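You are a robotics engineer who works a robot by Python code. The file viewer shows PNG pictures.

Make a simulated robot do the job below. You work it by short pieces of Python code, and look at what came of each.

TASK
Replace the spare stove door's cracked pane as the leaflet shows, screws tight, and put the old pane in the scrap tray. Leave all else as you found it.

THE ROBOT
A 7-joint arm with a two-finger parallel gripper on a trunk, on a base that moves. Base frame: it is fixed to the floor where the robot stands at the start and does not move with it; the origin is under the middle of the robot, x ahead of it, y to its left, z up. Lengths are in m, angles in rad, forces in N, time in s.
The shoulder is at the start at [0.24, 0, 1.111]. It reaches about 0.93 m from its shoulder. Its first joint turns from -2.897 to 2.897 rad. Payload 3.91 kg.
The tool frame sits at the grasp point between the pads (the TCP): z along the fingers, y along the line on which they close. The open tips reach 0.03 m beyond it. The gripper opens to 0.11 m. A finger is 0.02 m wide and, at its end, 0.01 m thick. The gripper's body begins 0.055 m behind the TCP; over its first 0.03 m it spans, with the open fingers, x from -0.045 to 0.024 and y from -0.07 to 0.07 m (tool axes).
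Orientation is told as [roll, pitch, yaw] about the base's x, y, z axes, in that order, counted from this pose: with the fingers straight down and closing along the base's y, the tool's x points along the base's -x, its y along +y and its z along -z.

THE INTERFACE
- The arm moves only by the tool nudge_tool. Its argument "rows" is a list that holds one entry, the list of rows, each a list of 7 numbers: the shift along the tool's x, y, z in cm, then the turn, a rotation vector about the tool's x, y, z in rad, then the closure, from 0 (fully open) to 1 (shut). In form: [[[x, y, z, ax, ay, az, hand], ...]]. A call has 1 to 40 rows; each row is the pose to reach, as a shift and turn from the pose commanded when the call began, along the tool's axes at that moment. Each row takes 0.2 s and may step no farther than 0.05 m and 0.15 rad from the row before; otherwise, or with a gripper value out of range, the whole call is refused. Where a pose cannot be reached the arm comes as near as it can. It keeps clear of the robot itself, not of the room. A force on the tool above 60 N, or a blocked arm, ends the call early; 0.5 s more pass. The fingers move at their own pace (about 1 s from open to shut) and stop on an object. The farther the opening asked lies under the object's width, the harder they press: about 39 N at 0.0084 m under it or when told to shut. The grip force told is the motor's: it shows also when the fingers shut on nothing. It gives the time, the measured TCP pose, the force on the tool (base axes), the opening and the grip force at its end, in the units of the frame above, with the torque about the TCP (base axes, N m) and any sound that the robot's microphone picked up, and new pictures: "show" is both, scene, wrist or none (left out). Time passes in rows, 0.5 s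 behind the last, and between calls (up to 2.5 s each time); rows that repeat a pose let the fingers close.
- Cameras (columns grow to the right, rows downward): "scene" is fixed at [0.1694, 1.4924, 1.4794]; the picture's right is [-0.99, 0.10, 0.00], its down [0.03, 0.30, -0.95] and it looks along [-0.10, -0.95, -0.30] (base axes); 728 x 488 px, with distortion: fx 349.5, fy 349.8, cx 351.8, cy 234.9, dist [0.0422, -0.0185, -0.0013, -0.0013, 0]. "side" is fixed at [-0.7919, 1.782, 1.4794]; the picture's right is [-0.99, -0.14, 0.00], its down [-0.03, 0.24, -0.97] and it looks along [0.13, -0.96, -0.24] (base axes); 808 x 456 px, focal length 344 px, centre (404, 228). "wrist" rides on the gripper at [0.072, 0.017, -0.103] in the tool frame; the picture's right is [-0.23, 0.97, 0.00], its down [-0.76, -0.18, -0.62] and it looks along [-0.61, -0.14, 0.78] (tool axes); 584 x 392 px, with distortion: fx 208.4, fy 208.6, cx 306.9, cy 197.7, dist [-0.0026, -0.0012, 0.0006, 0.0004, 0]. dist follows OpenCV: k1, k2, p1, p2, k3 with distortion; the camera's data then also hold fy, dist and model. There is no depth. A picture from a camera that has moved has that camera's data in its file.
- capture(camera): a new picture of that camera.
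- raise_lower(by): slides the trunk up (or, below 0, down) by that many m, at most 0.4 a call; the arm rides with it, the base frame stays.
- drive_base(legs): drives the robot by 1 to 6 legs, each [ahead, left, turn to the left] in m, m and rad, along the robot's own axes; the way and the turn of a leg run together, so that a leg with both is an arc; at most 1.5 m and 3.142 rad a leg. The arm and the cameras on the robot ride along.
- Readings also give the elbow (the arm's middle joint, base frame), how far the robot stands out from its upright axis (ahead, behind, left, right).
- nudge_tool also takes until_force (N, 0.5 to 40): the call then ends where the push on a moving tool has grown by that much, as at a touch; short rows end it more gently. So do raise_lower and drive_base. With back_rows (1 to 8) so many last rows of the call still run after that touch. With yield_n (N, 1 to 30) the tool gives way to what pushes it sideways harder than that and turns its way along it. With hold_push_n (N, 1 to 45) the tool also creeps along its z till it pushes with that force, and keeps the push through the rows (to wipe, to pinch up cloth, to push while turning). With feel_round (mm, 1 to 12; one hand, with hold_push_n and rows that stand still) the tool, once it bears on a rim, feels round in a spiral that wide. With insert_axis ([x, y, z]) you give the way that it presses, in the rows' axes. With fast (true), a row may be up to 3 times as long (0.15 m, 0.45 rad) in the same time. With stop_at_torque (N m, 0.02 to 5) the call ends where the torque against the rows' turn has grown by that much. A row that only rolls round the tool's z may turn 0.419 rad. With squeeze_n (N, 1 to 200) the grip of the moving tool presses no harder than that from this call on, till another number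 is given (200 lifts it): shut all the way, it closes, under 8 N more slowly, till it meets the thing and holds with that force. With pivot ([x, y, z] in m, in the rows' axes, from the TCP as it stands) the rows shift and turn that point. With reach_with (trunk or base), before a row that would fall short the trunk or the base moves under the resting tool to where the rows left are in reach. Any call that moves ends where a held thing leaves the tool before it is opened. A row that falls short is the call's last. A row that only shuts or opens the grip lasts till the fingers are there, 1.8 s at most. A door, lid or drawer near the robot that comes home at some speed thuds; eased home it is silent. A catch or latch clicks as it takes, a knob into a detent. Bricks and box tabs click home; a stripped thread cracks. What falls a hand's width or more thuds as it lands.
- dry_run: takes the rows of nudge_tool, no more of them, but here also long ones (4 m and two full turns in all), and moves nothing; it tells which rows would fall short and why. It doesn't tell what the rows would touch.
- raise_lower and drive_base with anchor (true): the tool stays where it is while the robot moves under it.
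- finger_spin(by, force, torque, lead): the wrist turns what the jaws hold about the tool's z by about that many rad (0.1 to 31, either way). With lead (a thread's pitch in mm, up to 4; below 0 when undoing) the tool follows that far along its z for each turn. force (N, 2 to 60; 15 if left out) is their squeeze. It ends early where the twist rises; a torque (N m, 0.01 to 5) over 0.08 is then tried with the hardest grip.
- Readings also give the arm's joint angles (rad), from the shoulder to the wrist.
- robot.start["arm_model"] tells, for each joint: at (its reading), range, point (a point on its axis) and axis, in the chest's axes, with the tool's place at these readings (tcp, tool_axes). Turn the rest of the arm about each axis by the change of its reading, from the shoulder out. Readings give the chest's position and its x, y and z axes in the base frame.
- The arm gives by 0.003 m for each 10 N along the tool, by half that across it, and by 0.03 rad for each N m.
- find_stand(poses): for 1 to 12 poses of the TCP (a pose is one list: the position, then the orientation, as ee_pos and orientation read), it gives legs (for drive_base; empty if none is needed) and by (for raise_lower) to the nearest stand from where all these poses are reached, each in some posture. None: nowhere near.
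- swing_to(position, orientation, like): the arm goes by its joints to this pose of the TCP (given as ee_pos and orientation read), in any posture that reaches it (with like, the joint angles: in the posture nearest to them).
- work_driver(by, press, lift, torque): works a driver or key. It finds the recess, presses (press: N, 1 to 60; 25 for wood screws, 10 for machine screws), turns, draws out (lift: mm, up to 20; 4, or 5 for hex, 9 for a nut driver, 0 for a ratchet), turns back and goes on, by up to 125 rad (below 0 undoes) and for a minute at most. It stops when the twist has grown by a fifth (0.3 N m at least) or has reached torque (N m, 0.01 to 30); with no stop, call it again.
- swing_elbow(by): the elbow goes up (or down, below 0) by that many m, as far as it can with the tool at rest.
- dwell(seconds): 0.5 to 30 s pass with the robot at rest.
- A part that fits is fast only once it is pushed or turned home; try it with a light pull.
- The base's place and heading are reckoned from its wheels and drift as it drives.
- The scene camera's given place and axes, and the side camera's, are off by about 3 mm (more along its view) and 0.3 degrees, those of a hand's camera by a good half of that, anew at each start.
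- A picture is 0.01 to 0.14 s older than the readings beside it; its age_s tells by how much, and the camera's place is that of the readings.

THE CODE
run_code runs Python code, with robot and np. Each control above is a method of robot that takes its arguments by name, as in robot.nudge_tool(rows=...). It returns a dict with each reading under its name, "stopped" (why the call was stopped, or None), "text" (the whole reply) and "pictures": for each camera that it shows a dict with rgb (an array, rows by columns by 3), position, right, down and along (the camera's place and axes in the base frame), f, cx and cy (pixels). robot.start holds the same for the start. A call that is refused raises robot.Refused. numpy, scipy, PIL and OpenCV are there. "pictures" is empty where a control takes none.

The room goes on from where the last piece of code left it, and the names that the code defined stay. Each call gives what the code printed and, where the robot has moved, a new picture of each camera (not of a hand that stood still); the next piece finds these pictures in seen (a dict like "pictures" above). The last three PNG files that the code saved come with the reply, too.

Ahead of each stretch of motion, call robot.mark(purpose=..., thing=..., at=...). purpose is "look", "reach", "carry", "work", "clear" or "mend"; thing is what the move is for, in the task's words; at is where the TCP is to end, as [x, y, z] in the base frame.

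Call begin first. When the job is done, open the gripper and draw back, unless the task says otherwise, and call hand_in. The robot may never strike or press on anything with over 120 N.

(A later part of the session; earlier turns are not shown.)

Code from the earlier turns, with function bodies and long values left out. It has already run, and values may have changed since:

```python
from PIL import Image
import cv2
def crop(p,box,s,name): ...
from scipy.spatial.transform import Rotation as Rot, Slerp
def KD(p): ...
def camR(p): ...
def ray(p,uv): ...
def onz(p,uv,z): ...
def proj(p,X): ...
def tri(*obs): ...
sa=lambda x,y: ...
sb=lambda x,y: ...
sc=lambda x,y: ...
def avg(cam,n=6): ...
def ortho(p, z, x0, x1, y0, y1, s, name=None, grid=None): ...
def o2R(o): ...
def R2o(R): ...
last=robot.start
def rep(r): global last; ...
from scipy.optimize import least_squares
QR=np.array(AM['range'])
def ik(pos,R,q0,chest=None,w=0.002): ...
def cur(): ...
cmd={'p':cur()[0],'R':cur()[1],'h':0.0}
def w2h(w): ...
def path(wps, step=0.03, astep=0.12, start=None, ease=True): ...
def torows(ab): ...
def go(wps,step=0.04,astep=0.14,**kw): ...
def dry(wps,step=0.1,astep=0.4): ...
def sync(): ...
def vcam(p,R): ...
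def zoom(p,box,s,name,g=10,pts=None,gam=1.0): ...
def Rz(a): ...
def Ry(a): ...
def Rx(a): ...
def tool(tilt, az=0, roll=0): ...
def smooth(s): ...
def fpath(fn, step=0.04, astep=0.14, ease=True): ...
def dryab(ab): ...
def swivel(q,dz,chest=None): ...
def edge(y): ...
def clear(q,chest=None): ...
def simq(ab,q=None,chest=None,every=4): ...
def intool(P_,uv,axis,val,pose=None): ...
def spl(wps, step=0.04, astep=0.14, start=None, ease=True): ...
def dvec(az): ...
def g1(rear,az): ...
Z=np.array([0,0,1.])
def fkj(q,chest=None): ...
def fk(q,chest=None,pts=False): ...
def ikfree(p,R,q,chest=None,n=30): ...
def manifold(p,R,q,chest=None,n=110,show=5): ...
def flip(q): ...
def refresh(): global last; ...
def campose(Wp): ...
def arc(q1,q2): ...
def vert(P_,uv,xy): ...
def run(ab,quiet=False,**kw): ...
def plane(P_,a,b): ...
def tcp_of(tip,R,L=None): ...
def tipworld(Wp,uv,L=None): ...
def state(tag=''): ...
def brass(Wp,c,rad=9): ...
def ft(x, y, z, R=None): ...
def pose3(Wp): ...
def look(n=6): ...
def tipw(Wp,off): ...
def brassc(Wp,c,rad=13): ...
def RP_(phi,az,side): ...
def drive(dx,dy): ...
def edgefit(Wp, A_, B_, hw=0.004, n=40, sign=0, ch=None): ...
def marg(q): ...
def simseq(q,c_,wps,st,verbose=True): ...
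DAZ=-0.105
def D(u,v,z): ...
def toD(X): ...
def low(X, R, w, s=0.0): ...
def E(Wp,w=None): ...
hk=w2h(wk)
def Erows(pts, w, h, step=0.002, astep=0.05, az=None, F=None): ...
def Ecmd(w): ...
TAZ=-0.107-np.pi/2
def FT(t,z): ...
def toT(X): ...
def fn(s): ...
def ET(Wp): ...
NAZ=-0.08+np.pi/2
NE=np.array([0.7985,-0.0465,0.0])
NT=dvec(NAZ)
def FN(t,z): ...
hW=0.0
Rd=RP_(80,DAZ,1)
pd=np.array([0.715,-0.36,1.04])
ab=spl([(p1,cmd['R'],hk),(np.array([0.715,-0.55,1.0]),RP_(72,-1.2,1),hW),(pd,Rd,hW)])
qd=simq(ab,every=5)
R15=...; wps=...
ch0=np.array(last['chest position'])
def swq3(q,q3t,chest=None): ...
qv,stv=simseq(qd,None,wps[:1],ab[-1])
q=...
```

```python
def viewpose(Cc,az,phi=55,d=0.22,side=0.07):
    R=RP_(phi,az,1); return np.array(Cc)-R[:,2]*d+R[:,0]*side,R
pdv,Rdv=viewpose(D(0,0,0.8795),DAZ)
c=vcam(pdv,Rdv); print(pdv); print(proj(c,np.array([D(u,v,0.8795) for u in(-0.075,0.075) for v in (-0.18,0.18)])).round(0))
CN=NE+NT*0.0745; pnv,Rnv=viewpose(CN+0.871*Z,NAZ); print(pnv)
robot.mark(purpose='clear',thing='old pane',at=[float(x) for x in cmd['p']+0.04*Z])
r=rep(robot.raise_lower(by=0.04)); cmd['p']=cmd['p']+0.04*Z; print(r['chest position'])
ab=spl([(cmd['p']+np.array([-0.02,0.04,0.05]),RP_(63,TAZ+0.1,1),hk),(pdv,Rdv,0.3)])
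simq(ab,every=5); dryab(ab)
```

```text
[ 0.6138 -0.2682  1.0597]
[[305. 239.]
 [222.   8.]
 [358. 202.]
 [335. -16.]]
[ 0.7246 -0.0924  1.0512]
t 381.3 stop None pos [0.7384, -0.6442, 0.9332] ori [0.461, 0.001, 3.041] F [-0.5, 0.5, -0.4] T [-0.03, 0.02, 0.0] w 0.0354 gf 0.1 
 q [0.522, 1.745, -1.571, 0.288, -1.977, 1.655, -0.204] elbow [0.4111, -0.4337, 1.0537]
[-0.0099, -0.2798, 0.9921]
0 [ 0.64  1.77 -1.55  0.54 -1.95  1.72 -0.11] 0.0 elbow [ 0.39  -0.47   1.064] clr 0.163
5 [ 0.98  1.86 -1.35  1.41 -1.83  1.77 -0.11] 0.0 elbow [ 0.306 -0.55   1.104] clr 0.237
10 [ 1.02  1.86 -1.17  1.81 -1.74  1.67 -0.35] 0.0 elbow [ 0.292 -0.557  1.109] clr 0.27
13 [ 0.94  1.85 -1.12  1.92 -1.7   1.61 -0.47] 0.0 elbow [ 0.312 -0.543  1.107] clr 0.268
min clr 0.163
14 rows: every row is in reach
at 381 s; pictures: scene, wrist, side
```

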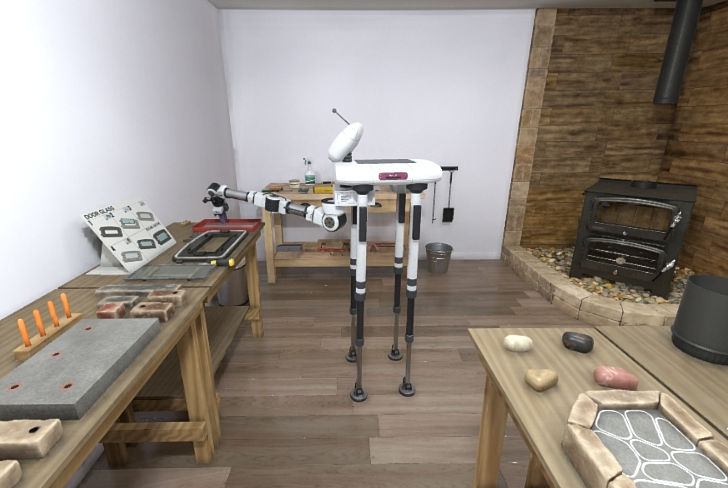

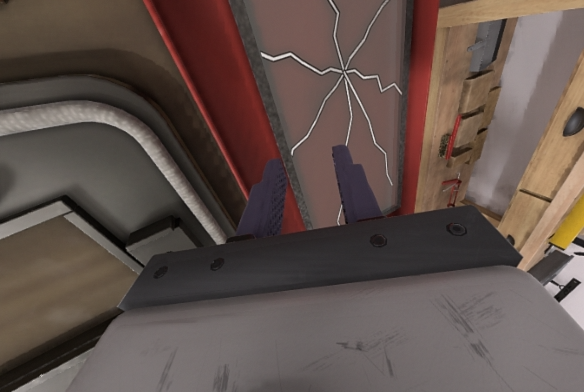

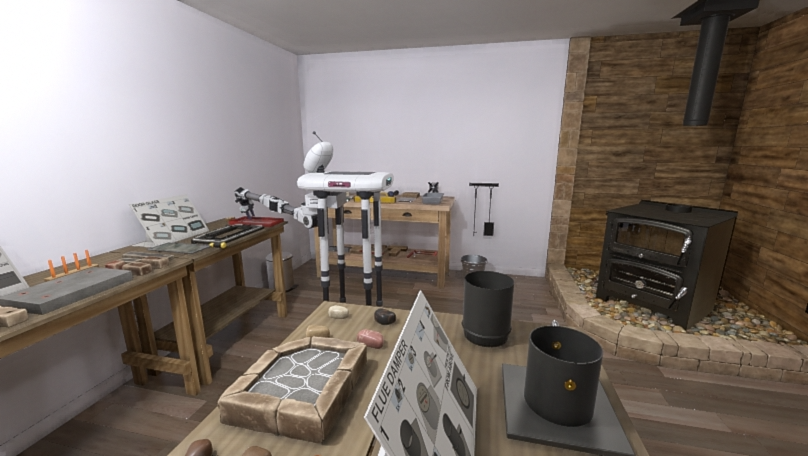

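```python
pdv,Rdv=viewpose(D(0,0,0.8795),DAZ,60,0.25,0.06)
c=vcam(pdv,Rdv); print(pdv); print(proj(c,np.array([D(u,v,0.8795) for u in(-0.075,0.075) for v in (-0.18,0.18)])).round(0))
ab=spl([(cmd['p']+np.array([-0.02,0.04,0.05]),RP_(63,TAZ+0.1,1),hk),(pdv,Rdv,0.0)])
robot.mark(purpose='reach',thing='new pane',at=[float(x) for x in pdv])
r=run(ab)
WD=look(8)
pts=np.array([D(0,v,0.8795) for v in(-0.18,0.18)]+[D(u,v,0.8738) for u in(-0.0745,0.0745) for v in (-0.1595,0.1595)])
m=zoom(WD,(160,0,460,240),4,'a.png',20,pts,0.7)
ortho(WD,0.8795,0.58,0.9,-0.62,-0.08,2400,'b.png',0.05);
```

```text
[ 0.614  -0.2782  1.096 ]
[[303. 224.]
 [225.   0.]
 [357. 192.]
 [334. -24.]]
t 384.5 stop None pos [0.615, -0.2781, 1.0942] ori [0.522, -0.006, -1.669] F [-0.3, 0.5, -0.2] T [-0.02, 0.01, 0.02] w 0.1096 gf 0.0 
 q [0.892, 1.859, -1.051, 1.784, -1.625, 1.738, -0.571] elbow [0.3205, -0.5334, 1.1131]
  | joints allow a turn about the tool's z of: [3.491, -2.443]
  cmd [ 0.614  -0.2782  1.096 ] err mm [ 1.   0.1 -1.8] rot [-0.006  0.002  0.007]
  tcp [ 0.6153 -0.2781  1.0946] off mm [ 1.3  0.1 -1.4]
at 384 s; pictures: scene, wrist, side, a.png, b.png
```

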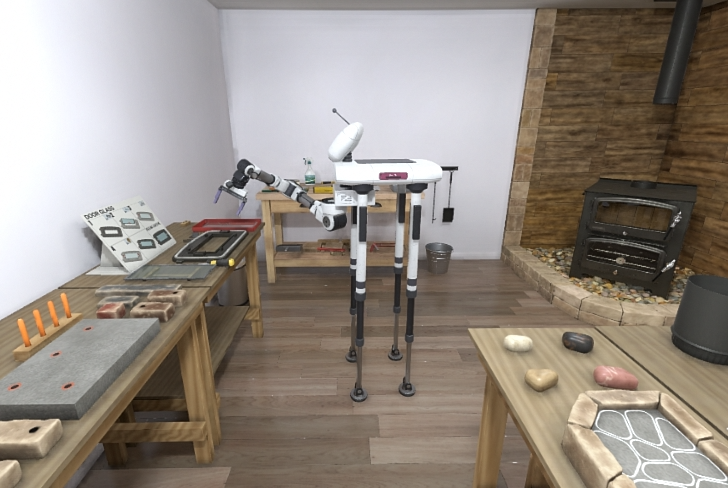

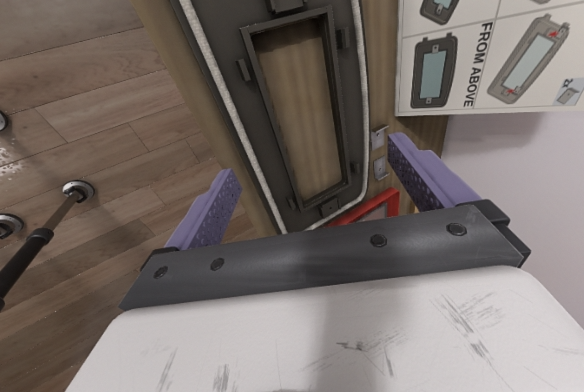

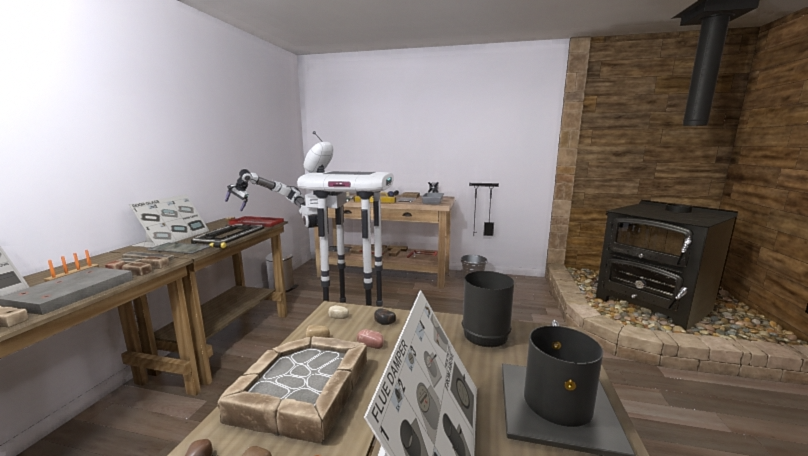

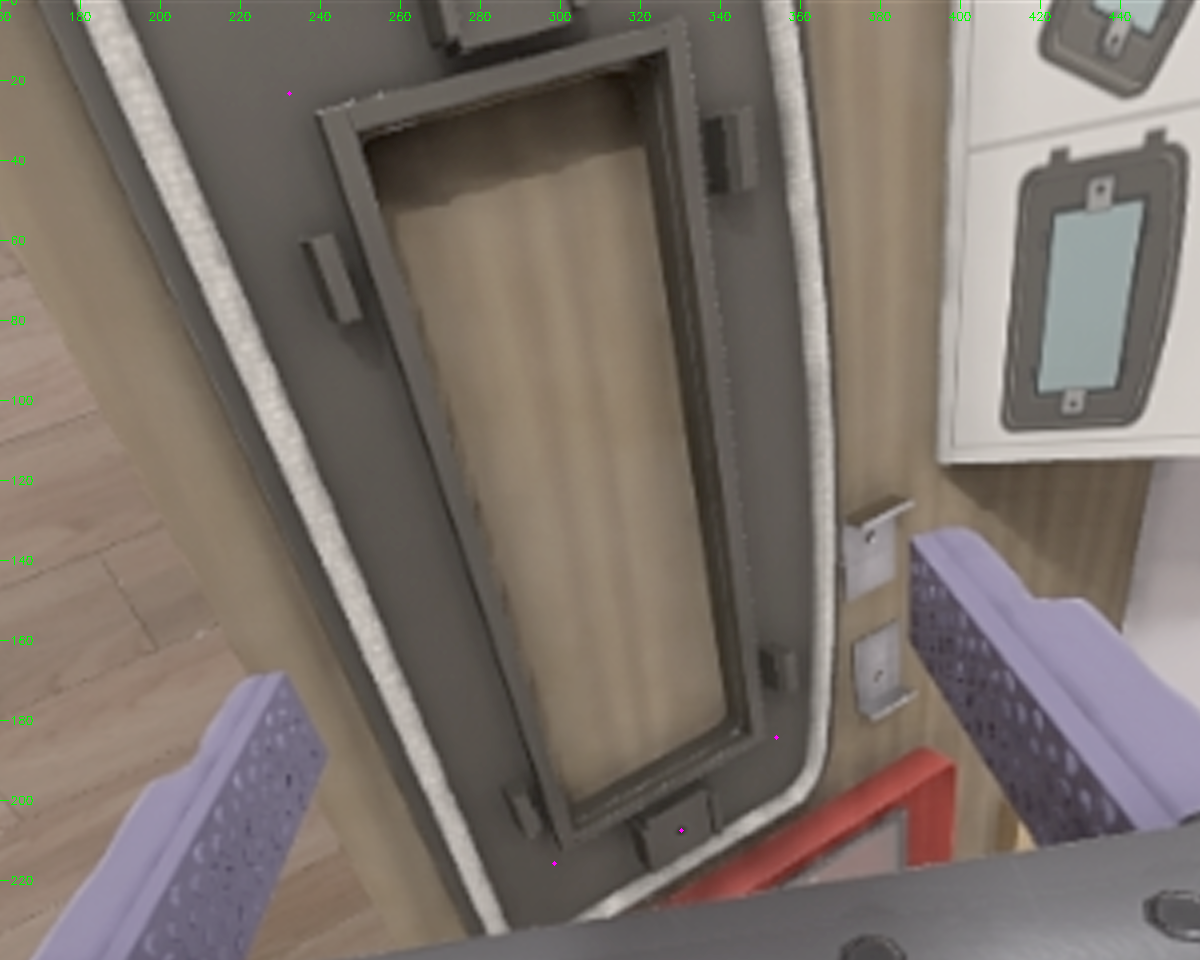

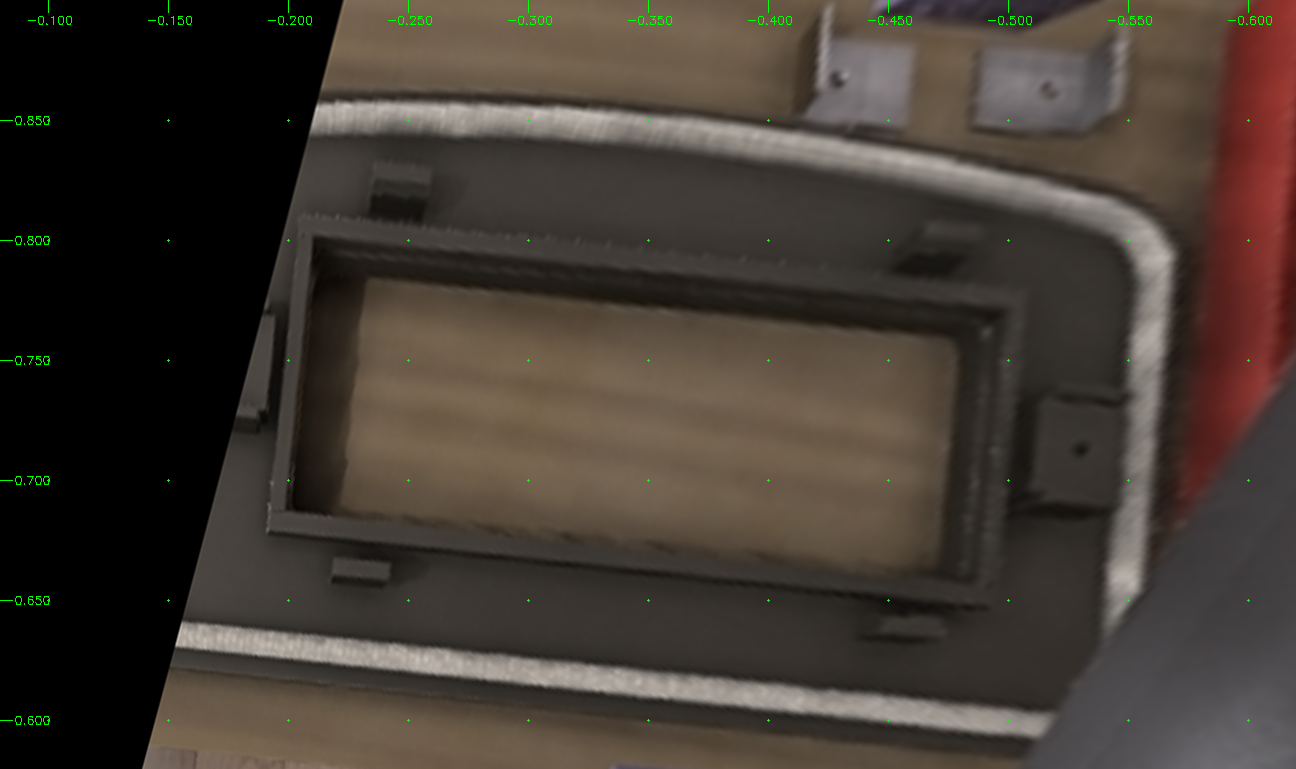

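```python
def orthoF(p,F,z,u0,u1,v0,v1,s,name=None,grid=0.01,gain=1.0,lab=2):
    # F(u,v,z)->world ; up=+u, left=+v
    vs=np.arange(v1,v0,-1/s); us=np.arange(u1,u0,-1/s); Vv,Uu=np.meshgrid(vs,us)
    o=F(0,0,z); eu=F(1,0,z)-o; ev=F(0,1,z)-o
    Pw=o+Uu.reshape(-1,1)*eu+Vv.reshape(-1,1)*ev
    c=(Pw-p['position'])@camR(p); K,Dd=KD(p)
    x=c[:,0]/c[:,2];y=c[:,1]/c[:,2];r2=x*x+y*y;k=1+Dd[0]*r2+Dd[1]*r2**2
    u=(x*k+2*Dd[2]*x*y+Dd[3]*(r2+2*x*x))*K[0,0]+K[0,2]; v=(y*k+Dd[2]*(r2+2*y*y)+2*Dd[3]*x*y)*K[1,1]+K[1,2]
    u[(c[:,2]<=0)|(r2>5)]=-100
    im=cv2.remap(p['rgb'].astype(np.float32),u.reshape(Uu.shape).astype(np.float32),v.reshape(Uu.shape).astype(np.float32),cv2.INTER_CUBIC)
    raw=im.copy(); im=np.clip(im*gain,0,255).astype(np.uint8)
    if grid:
        for gu in np.arange(np.ceil(u0/grid),u1/grid):
            r=int(round((u1-gu*grid)*s))
            if gu%lab==0: cv2.putText(im,'%.0f'%(gu*grid*1000),(2,r+4),0,.4,(0,255,0),1)
            for gv in np.arange(np.ceil(v0/grid),v1/grid): cv2.circle(im,(int(round((v1-gv*grid)*s)),r),1,(0,255,0),-1)
        for gv in np.arange(np.ceil(v0/grid),v1/grid):
            if gv%lab==0: cv2.putText(im,'%.0f'%(gv*grid*1000),(int(round((v1-gv*grid)*s))-12,12),0,.4,(0,255,0),1)
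    if name: Image.fromarray(im).save(name)
    return raw,us,vs
orthoF(WD,D,0.883,-0.1,0.1,-0.2,0.2,4000,'a.png',gain=2.2)
orthoF(WD,D,0.8738,-0.1,0.1,-0.2,0.2,4000,'b.png',gain=2.2);
```

```text
at 384 s; pictures: a.png, b.png
```

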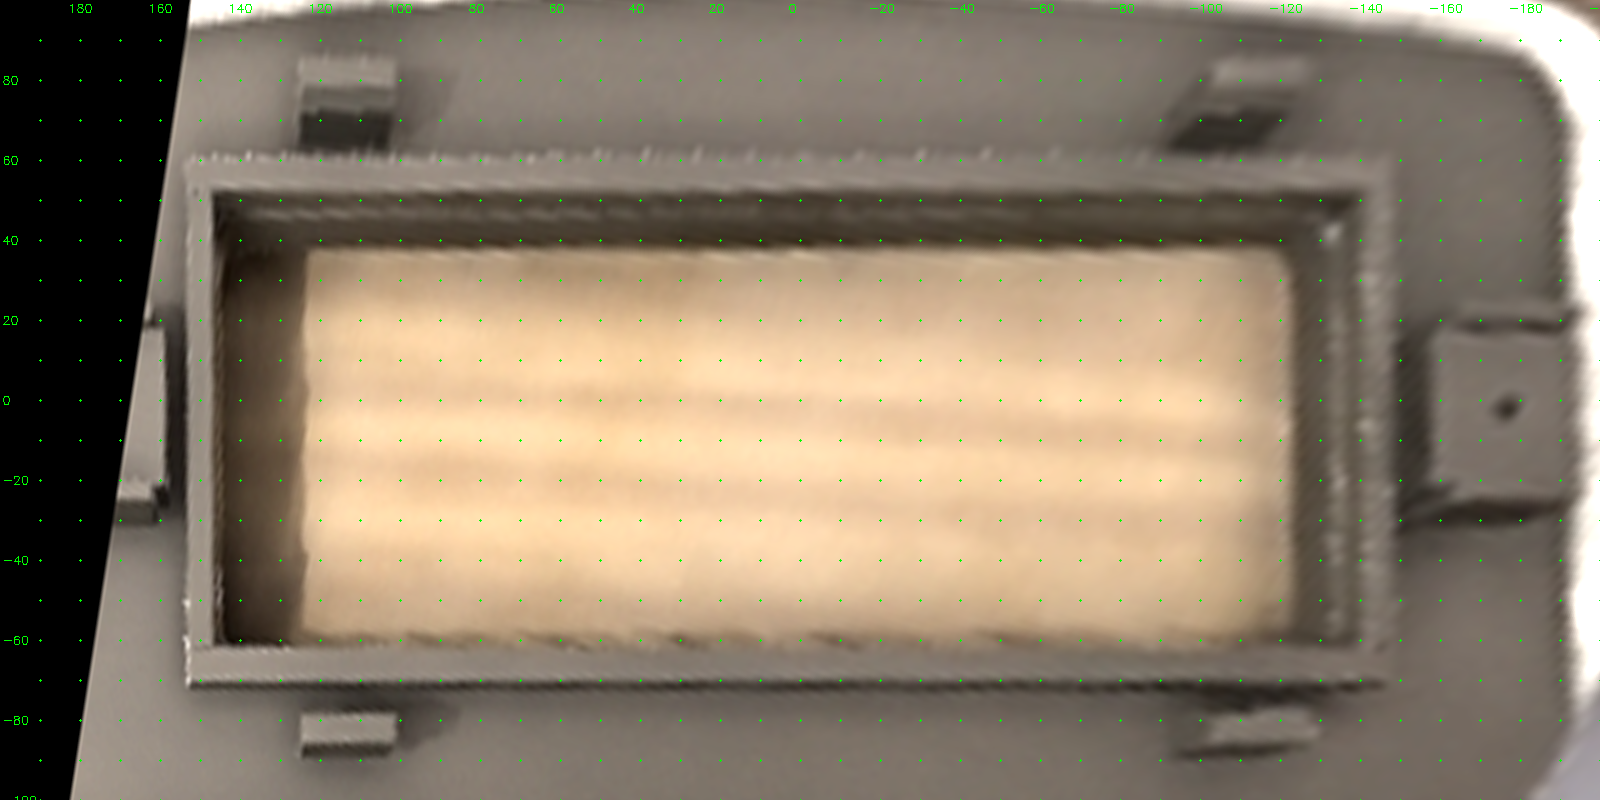

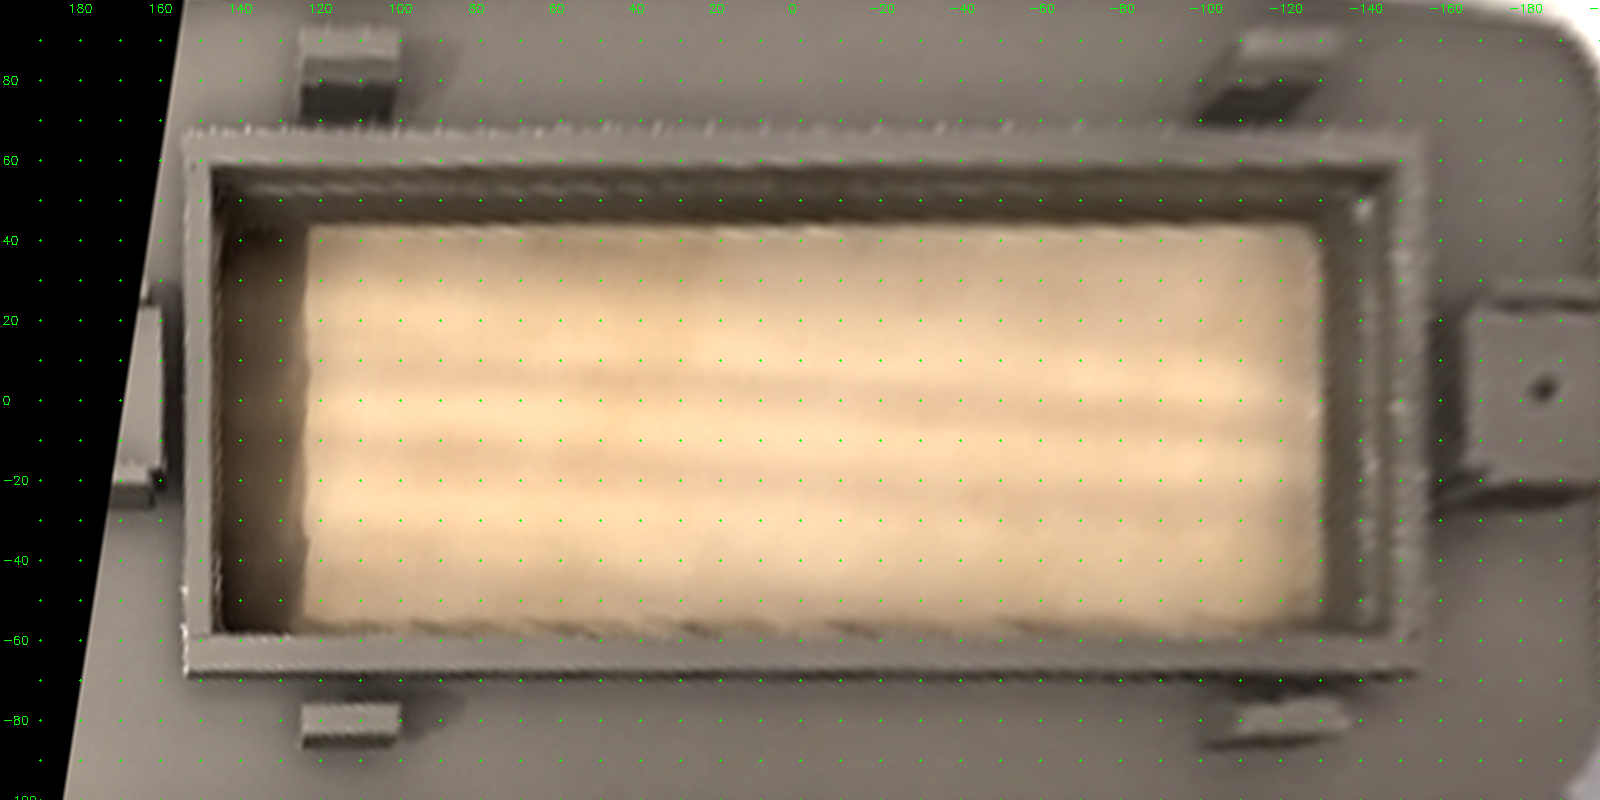

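```python
pnv,Rnv=viewpose(CN+0.871*Z,NAZ,55,0.24,0.062)
ab=spl([(pnv,Rnv,0.0)]); print(pnv)
c=vcam(pnv,Rnv); NV=dvec(NAZ+np.pi/2)
print(proj(c,np.array([CN+u*NT+v*NV+0.871*Z for u in(-0.075,0.075) for v in (-0.16,0.16)])).round(0))
simq(ab,every=5); dryab(ab)
```

```text
[ 0.7317 -0.1045  1.0676]
[[302. 223.]
 [233.  24.]
 [355. 187.]
 [334.  -1.]]
0 [ 0.88  1.85 -1.04  1.78 -1.62  1.72 -0.62] 0.0 elbow [ 0.327 -0.529  1.109] clr 0.264
5 [ 0.71  1.72 -1.02  1.58 -1.54  1.57 -1.29] 0.0 elbow [ 0.375 -0.493  1.066] clr 0.203
10 [ 0.42  1.68 -0.99  1.13 -1.39  1.63 -2.07] 0.0 elbow [ 0.426 -0.404  1.052] clr 0.163
12 [ 0.29  1.7  -0.99  0.9  -1.36  1.69 -2.34] 0.0 elbow [ 0.438 -0.36   1.061] clr 0.166
min clr 0.163
13 rows: every row is in reach
at 384 s; pictures: scene, wrist, side
```

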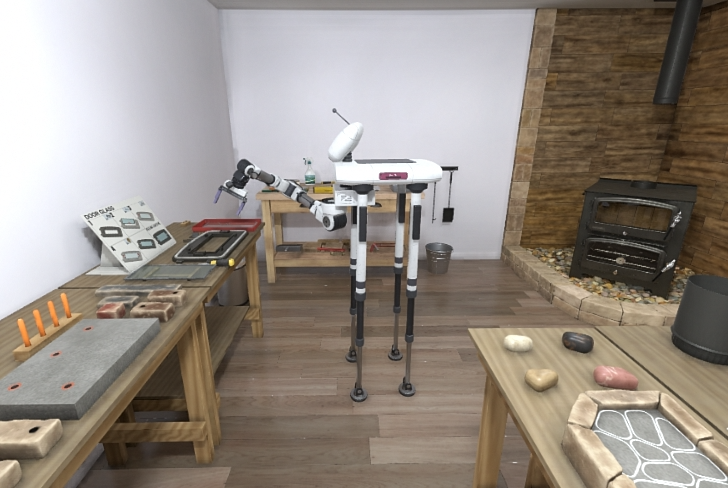

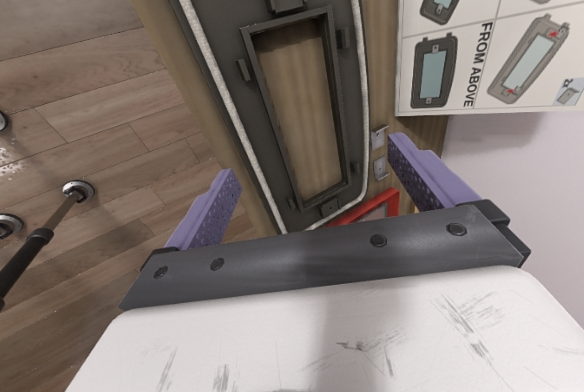

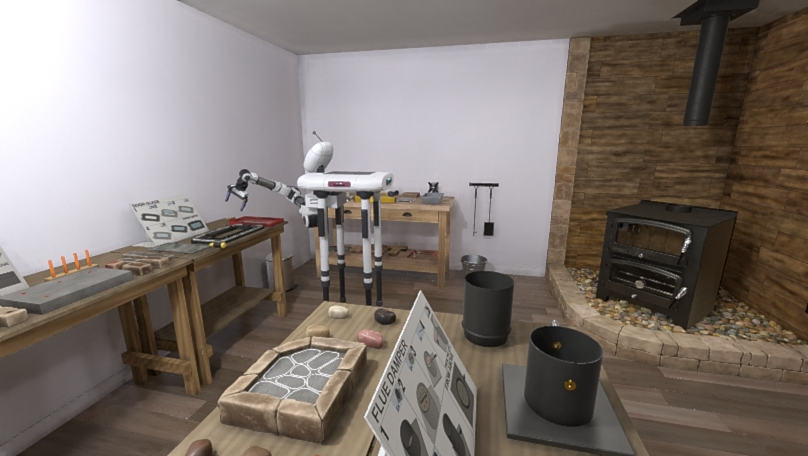

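```python
pnv,Rnv=viewpose(CN+0.871*Z,NAZ,56,0.25,0.064)
ab=spl([(pnv,Rnv,0.0)])
robot.mark(purpose='reach',thing='new pane',at=[float(x) for x in pnv])
r=run(ab)
WN=look(8)
def DN(u,v,z): return np.array([CN[0],CN[1],0])+u*NT+v*NV+z*Z
orthoF(WN,DN,0.871,-0.2,0.12,-0.2,0.2,3600,'a.png',gain=1.4);
```

```text
t 387.6 stop None pos [0.7297, -0.1065, 1.0767] ori [0.59, -0.002, -0.071] F [-0.8, -0.5, -0.5] T [0.0, -0.02, -0.01] w 0.1096 gf 0.0 
 q [0.284, 1.74, -1.021, 0.873, -1.335, 1.705, -2.356] elbow [0.4338, -0.3584, 1.0739]
  | joints allow a turn about the tool's z of: [5.411, -0.524]
  cmd [ 0.7295 -0.1065  1.0783] err mm [ 0.2 -0.  -1.6] rot [-0.004 -0.002  0.009]
  tcp [ 0.7296 -0.1058  1.0762] off mm [ 0.1  0.7 -2.1]
at 388 s; pictures: scene, wrist, side, a.png
```

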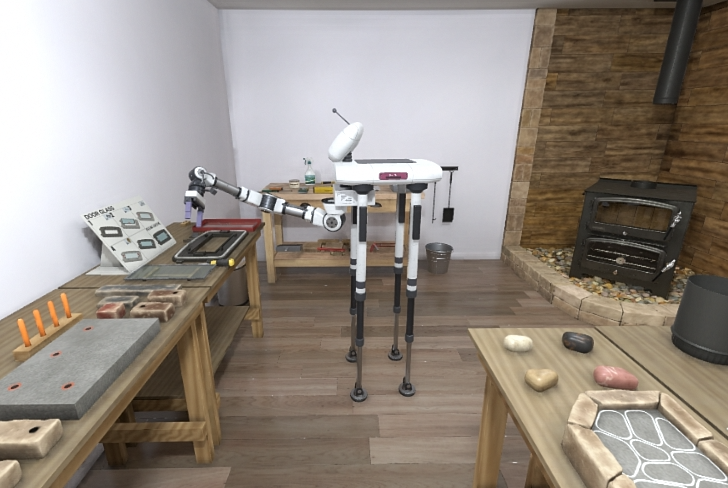

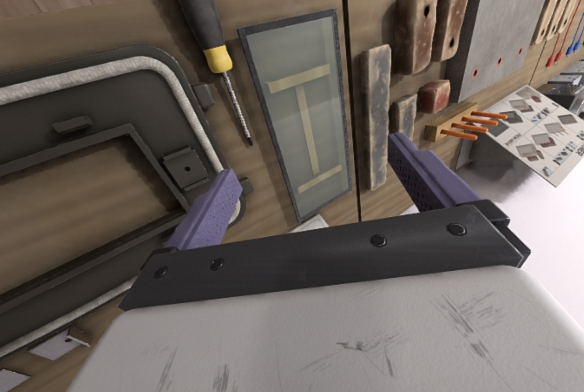

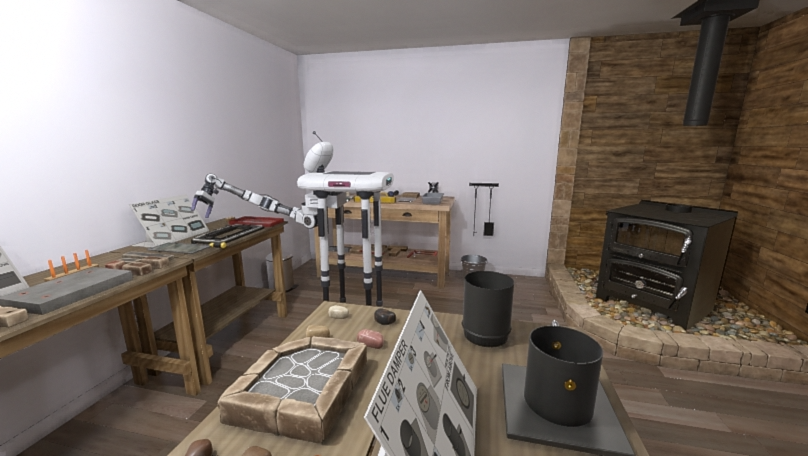

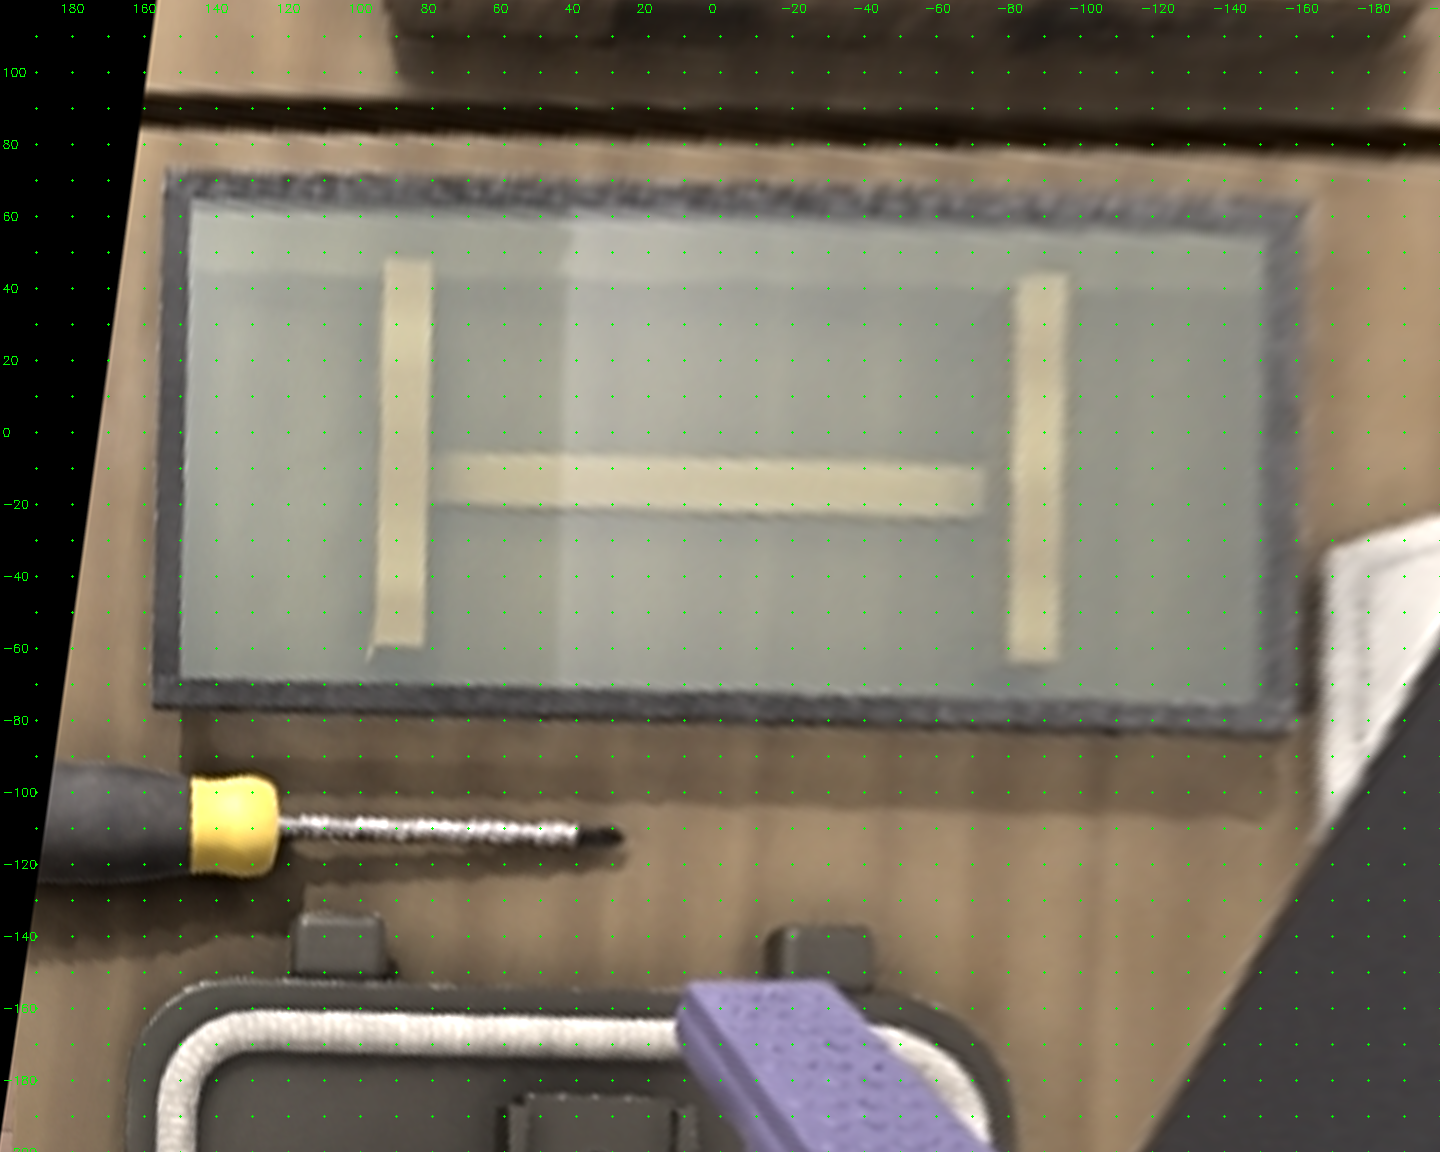

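```python
def prof_edge(raw,us,vs,axis,guess,rng,sign,win=0.005,ch=0,n=8):
    # axis 0: edge at u=guess(v); axis 1: edge at v=guess(u); sign: +1 brighter toward larger coordinate
    out=[]
    for a in np.linspace(rng[0],rng[1],n):
        half=abs(rng[1]-rng[0])/n/2
        if axis==0:
            sel=np.abs(vs-a)<half; pr=raw[:,sel,ch].mean(1); co=us
        else:
            sel=np.abs(us-a)<half; pr=raw[sel,:,ch].mean(0); co=vs
        g=np.gradient(pr,co)*sign; m=np.abs(co-guess(a))<win
        gg=np.where(m,g,0); gg=np.clip(gg-0.4*gg.max(),0,None)
        out.append((a,(gg*co).sum()/gg.sum()))
    out=np.array(out); k=np.polyfit(out[:,0],out[:,1],1)
    return k,np.std(out[:,1]-np.polyval(k,out[:,0]))
raw,us,vs=orthoF(WN,DN,0.871,-0.12,0.12,-0.2,0.2,4000)
for nm,ax,g,rg,sg in [('near out',0,lambda v:-0.081+0.027*v,(-0.13,0.13),-1),('near in',0,lambda v:-0.072+0.027*v,(-0.13,0.13),1),
   ('far out',0,lambda v:0.069+0.027*v,(-0.13,0.13),1),('far in',0,lambda v:0.059+0.027*v,(-0.13,0.13),-1),
   ('left out',1,lambda u:0.156-0.027*u,(-0.06,0.05),1),('left in',1,lambda u:0.148-0.027*u,(-0.06,0.05),-1),
   ('right out',1,lambda u:-0.161-0.027*u,(-0.02,0.05),-1),('right in',1,lambda u:-0.150-0.027*u,(-0.06,0.045),1)]:
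    k,s=prof_edge(raw,us,vs,ax,g,rg,sg,0.004); print(nm,k.round(4),round(s*1000,2))
print(WN['position'],(WN['position']-DN(0,0,0))@NT,(WN['position']-DN(0,0,0))@NV)
orthoF(WN,D,0.8795,-0.1,0.1,0.05,0.25,5000,'a.png',gain=2.2);
```

```text
near out [ 0.0273 -0.0814] 0.09
near in [ 0.0253 -0.0721] 0.16
far out [0.0252 0.0691] 0.34
far in [0.0291 0.0593] 0.33
left out [-0.0233  0.1562] 0.11
left in [-0.0237  0.1487] 0.09
right out [-0.029 -0.161] 0.32
right in [-0.0141 -0.1505] 0.23
[ 0.6544 -0.1437  1.171 ] -0.18286808640003455 0.1358512865003013
at 388 s; pictures: a.png
```

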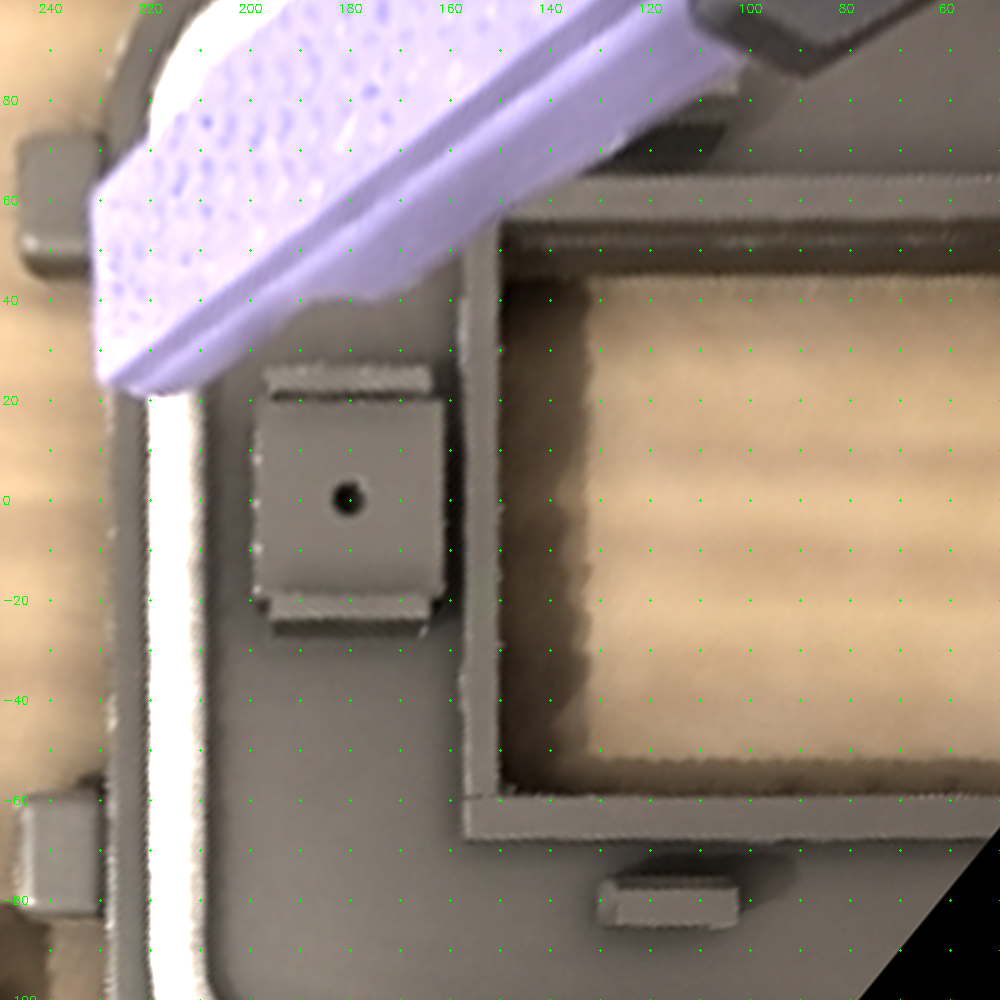

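```python
CN=DN(-0.0055,-0.0018,0); NAZ=NAZ-0.026; NT=dvec(NAZ); NV=dvec(NAZ+np.pi/2); NE=CN-0.0745*NT
print(CN,NAZ)
def toN(X): d=np.array(X)-NE; return np.array([d@NT,d@NV,X[2]])
Ftool=lambda u,v,x: WN['tcp']+WN['R']@np.array([x,-v,u])
orthoF(WN,Ftool,0.01,-0.08,0.04,-0.09,0.09,7000,'a.png',grid=0.005,gain=1.3);
```

```text
[0.8058 0.0221 0.    ] 1.4647963267948965
at 388 s; pictures: a.png
```

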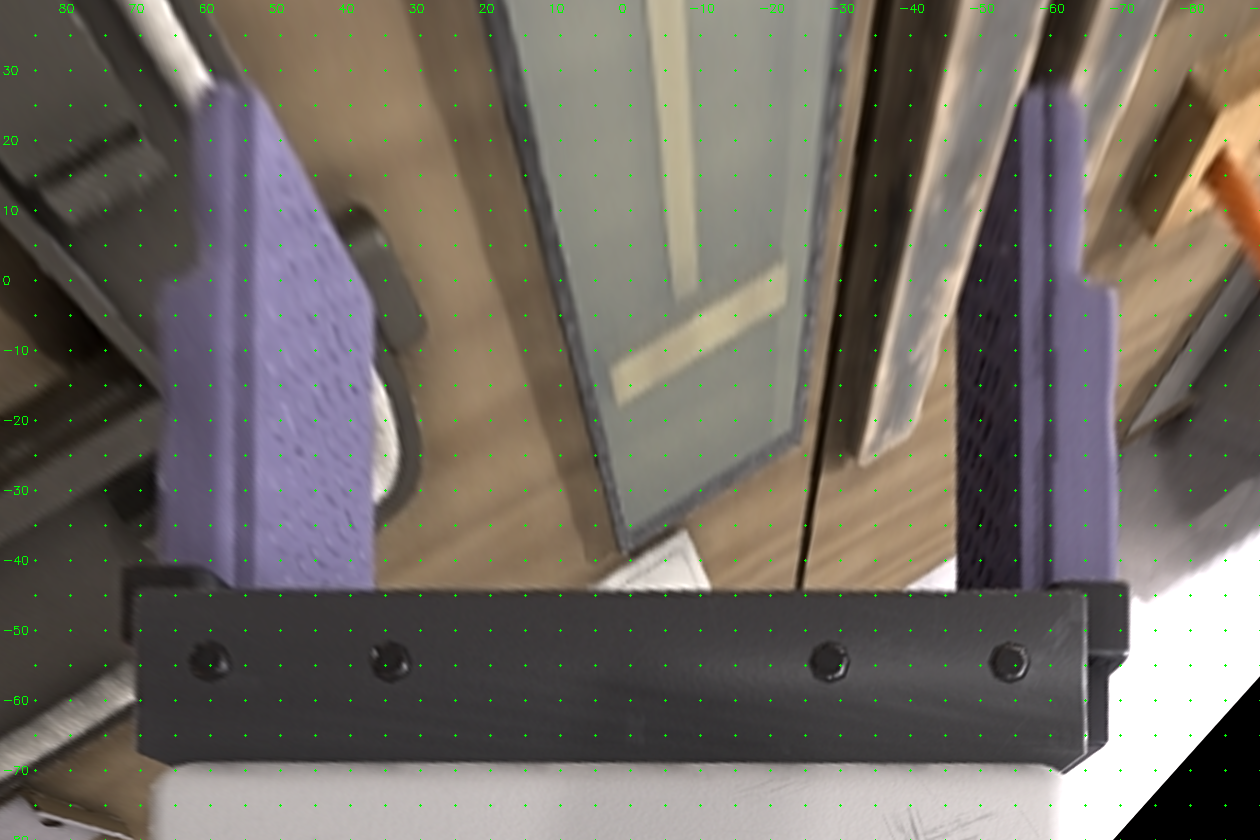

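```python
def FN(t,z): return NE+t*NT+z*Z
R16=RP_(16,NAZ,1)
wps=[('pre',(low(FN(-0.010,0.875),R16,0.11),R16,0)),
     ('in',(low(FN(0.018,0.862),R16,0.11),R16,0)),
     ('grip',(low(FN(0.022,0.905),RP_(20,NAZ,1),0.005),RP_(20,NAZ,1),1)),
     ('lift',(low(FN(0.0,0.97),RP_(25,NAZ,1),0.005)+0.03*NV,RP_(25,NAZ,1),1)),
     ('mid',(np.array([0.66,-0.2,1.0]),RP_(25,0.7,1),1)),
     ('over',(D(-0.07,0,0.97),RP_(25,DAZ,1),1)),
     ('place',(D(-0.0665,0,0.935),RP_(24,DAZ,1),1)),
     ('rel',(low(D(-0.08,0,0.874),RP_(60,DAZ,1),0.036),RP_(60,DAZ,1),1))]
qv=np.array(last['joint angles']); stv=(cmd['p'],cmd['R'],0)
for q3 in (-1.02,-1.3,-1.5,-1.7):
    q=swq3(qv,q3); print(q3,q.round(2),fk(q,None,True)[2][3].round(3))
    simseq(q,None,wps,stv)
```

```text
-1.02 [ 0.28  1.74 -1.02  0.87 -1.34  1.71 -2.36] [ 0.436 -0.356  1.072]
  pre      [ 0.27  1.26 -0.8   0.86 -1.18  1.27 -2.71] err 0.0 elb [ 0.43 -0.36  0.91] clr -0.011 marg 0.29
  in       [ 0.22  1.25 -0.81  0.83 -1.19  1.24 -2.73] err 0.0 elb [ 0.44 -0.34  0.9 ] clr -0.017 marg 0.27
  grip     [ 0.24  1.27 -0.84  0.84 -1.22  1.26 -2.7 ] err 0.0 elb [ 0.44 -0.35  0.91] clr -0.01 marg 0.3
  lift     [ 0.34  1.35 -0.87  1.04 -1.26  1.31 -2.48] err 0.0 elb [ 0.43 -0.38  0.94] clr 0.012 marg 0.42
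  mid      [ 0.89  1.16 -0.99  2.03 -1.99  1.13 -1.37] err 0.0 elb [ 0.32 -0.53  0.87] clr 0.033 marg 0.53
  over     [ 1.01  1.09 -1.07  2.18 -2.68  1.49 -0.8 ] err 0.0 elb [ 0.29 -0.54  0.84] clr 0.104 marg 0.19
  place    [ 1.05  1.01 -1.15  2.19 -2.77  1.42 -0.8 ] err 0.0 elb [ 0.27 -0.54  0.81] clr 0.099 marg 0.1
  rel      [ 0.87  1.19 -1.    1.91 -2.23  1.86 -0.83] err 0.0 elb [ 0.33 -0.53  0.88] clr 0.088 marg 0.15
-1.3 [ 0.34  1.86 -1.3   0.87 -1.05  1.58 -2.41] [ 0.423 -0.368  1.107]
  pre      [ 0.35  1.36 -1.09  0.86 -0.89  1.17 -2.78] err 0.0 elb [ 0.43 -0.38  0.93] clr 0.012 marg 0.23
  in       [ 0.29  1.35 -1.09  0.83 -0.9   1.14 -2.79] err 0.0 elb [ 0.44 -0.36  0.93] clr 0.005 marg 0.21
  grip     [ 0.31  1.37 -1.13  0.84 -0.93  1.16 -2.76] err 0.0 elb [ 0.44 -0.37  0.94] clr 0.014 marg 0.24
  lift     [ 0.43  1.48 -1.16  1.04 -0.96  1.17 -2.55] err 0.0 elb [ 0.43 -0.41  0.97] clr 0.04 marg 0.35
  mid      [ 1.1   1.65 -1.37  2.03 -1.79  0.63 -1.15] err 0.0 elb [ 0.28 -0.59  1.03] clr 0.069 marg 0.51
  over     [ 1.18  1.55 -1.38  2.18 -2.51  1.23 -0.37] err 0.0 elb [ 0.26 -0.6   0.99] clr 0.146 marg 0.36
  place    [ 1.18  1.49 -1.46  2.19 -2.62  1.2  -0.34] err 0.0 elb [ 0.25 -0.6   0.97] clr 0.111 marg 0.24
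  rel      [ 1.05  1.61 -1.36  1.91 -1.89  1.45 -0.61] err 0.0 elb [ 0.3  -0.58  1.02] clr 0.117 marg 0.33
-1.5 [ 0.36  1.96 -1.5   0.87 -0.84  1.5  -2.46] [ 0.413 -0.369  1.132]
  pre      [ 0.38  1.44 -1.28  0.86 -0.68  1.11 -2.84] err 0.0 elb [ 0.43 -0.39  0.96] clr 0.031 marg 0.16
  in       [ 0.32  1.43 -1.28  0.83 -0.68  1.08 -2.86] err 0.0 elb [ 0.44 -0.37  0.95] clr 0.023 marg 0.15
  grip     [ 0.34  1.45 -1.32  0.83 -0.71  1.1  -2.83] err 0.0 elb [ 0.44 -0.37  0.96] clr 0.033 marg 0.18
  lift     [ 0.46  1.58 -1.35  1.04 -0.73  1.09 -2.63] err 0.0 elb [ 0.43 -0.42  1.01] clr 0.063 marg 0.28
  mid      [ 1.13  2.08 -1.63  2.03 -1.67  0.2  -0.99] err 0.0 elb [ 0.25 -0.55  1.17] clr 0.099 marg 0.0
  over     [ 1.21  1.8  -1.51  2.18 -2.46  1.08 -0.15] err 0.0 elb [ 0.24 -0.6   1.08] clr 0.146 marg 0.17
  place    [ 1.19  1.73 -1.58  2.19 -2.6   1.08 -0.11] err 0.0 elb [ 0.25 -0.6   1.05] clr 0.111 marg 0.27
  rel      [ 1.08  1.84 -1.51  1.91 -1.74  1.23 -0.56] err 0.0 elb [ 0.28 -0.57  1.09] clr 0.117 marg 0.33
-1.7 [ 0.35  2.05 -1.7   0.87 -0.63  1.44 -2.53] [ 0.403 -0.364  1.156]
  pre      [ 0.4   1.52 -1.47  0.86 -0.46  1.06 -2.92] err 0.0 elb [ 0.43 -0.39  0.98] clr 0.051 marg 0.08
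  in       [ 0.34  1.5  -1.47  0.83 -0.46  1.03 -2.94] err 0.0 elb [ 0.44 -0.37  0.97] clr 0.043 marg 0.07
  grip     [ 0.35  1.53 -1.51  0.83 -0.49  1.05 -2.9 ] err 0.0 elb [ 0.44 -0.38  0.98] clr 0.053 marg 0.1
  lift     [ 0.48  1.69 -1.53  1.04 -0.5   1.03 -2.73] err 0.0 elb [ 0.42 -0.42  1.04] clr 0.086 marg 0.19
  mid      [ 1.13  2.08 -1.63  2.03 -1.67  0.2  -0.99] err 0.0 elb [ 0.25 -0.55  1.17] clr 0.127 marg 0.0
  over     [ 1.21  1.8  -1.51  2.18 -2.46  1.08 -0.15] err 0.0 elb [ 0.24 -0.6   1.08] clr 0.146 marg 0.17
  place    [ 1.19  1.73 -1.58  2.19 -2.6   1.08 -0.11] err 0.0 elb [ 0.25 -0.6   1.05] clr 0.111 marg 0.27
  rel      [ 1.08  1.84 -1.51  1.91 -1.74  1.23 -0.56] err 0.0 elb [ 0.28 -0.57  1.09] clr 0.117 marg 0.33
at 388 s; pictures: none, as the robot has not moved
```

```python
ppre=low(FN(-0.014,0.880),R16,0.11)
robot.mark(purpose='reach',thing='new pane',at=[float(x) for x in ppre])
r=rep(robot.swing_elbow(by=0.06))
ab=spl([(low(FN(-0.03,0.925),RP_(22,NAZ,1),0.11)+0.005*NV,RP_(22,NAZ,1),0),(ppre,R16,0)],step=0.025,astep=0.11)
simq(ab,every=0); dryab(ab)
```

```text
t 388.8 stop None pos [0.73, -0.1067, 1.077] ori [0.591, -0.002, -0.075] F [-0.4, -0.5, -0.5] T [-0.01, 0.0, 0.01] w 0.1096 gf 0.0 
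 q [0.354, 1.941, -1.459, 0.869, -0.881, 1.518, -2.449] elbow [0.4143, -0.3719, 1.1273]
8 [ 0.38  1.43 -1.24  0.86 -0.72  1.12 -2.82] 0.0 elbow [ 0.434 -0.39   0.954] clr 0.031
min clr 0.031
9 rows: every row is in reach
at 389 s; pictures: scene, wrist, side
```

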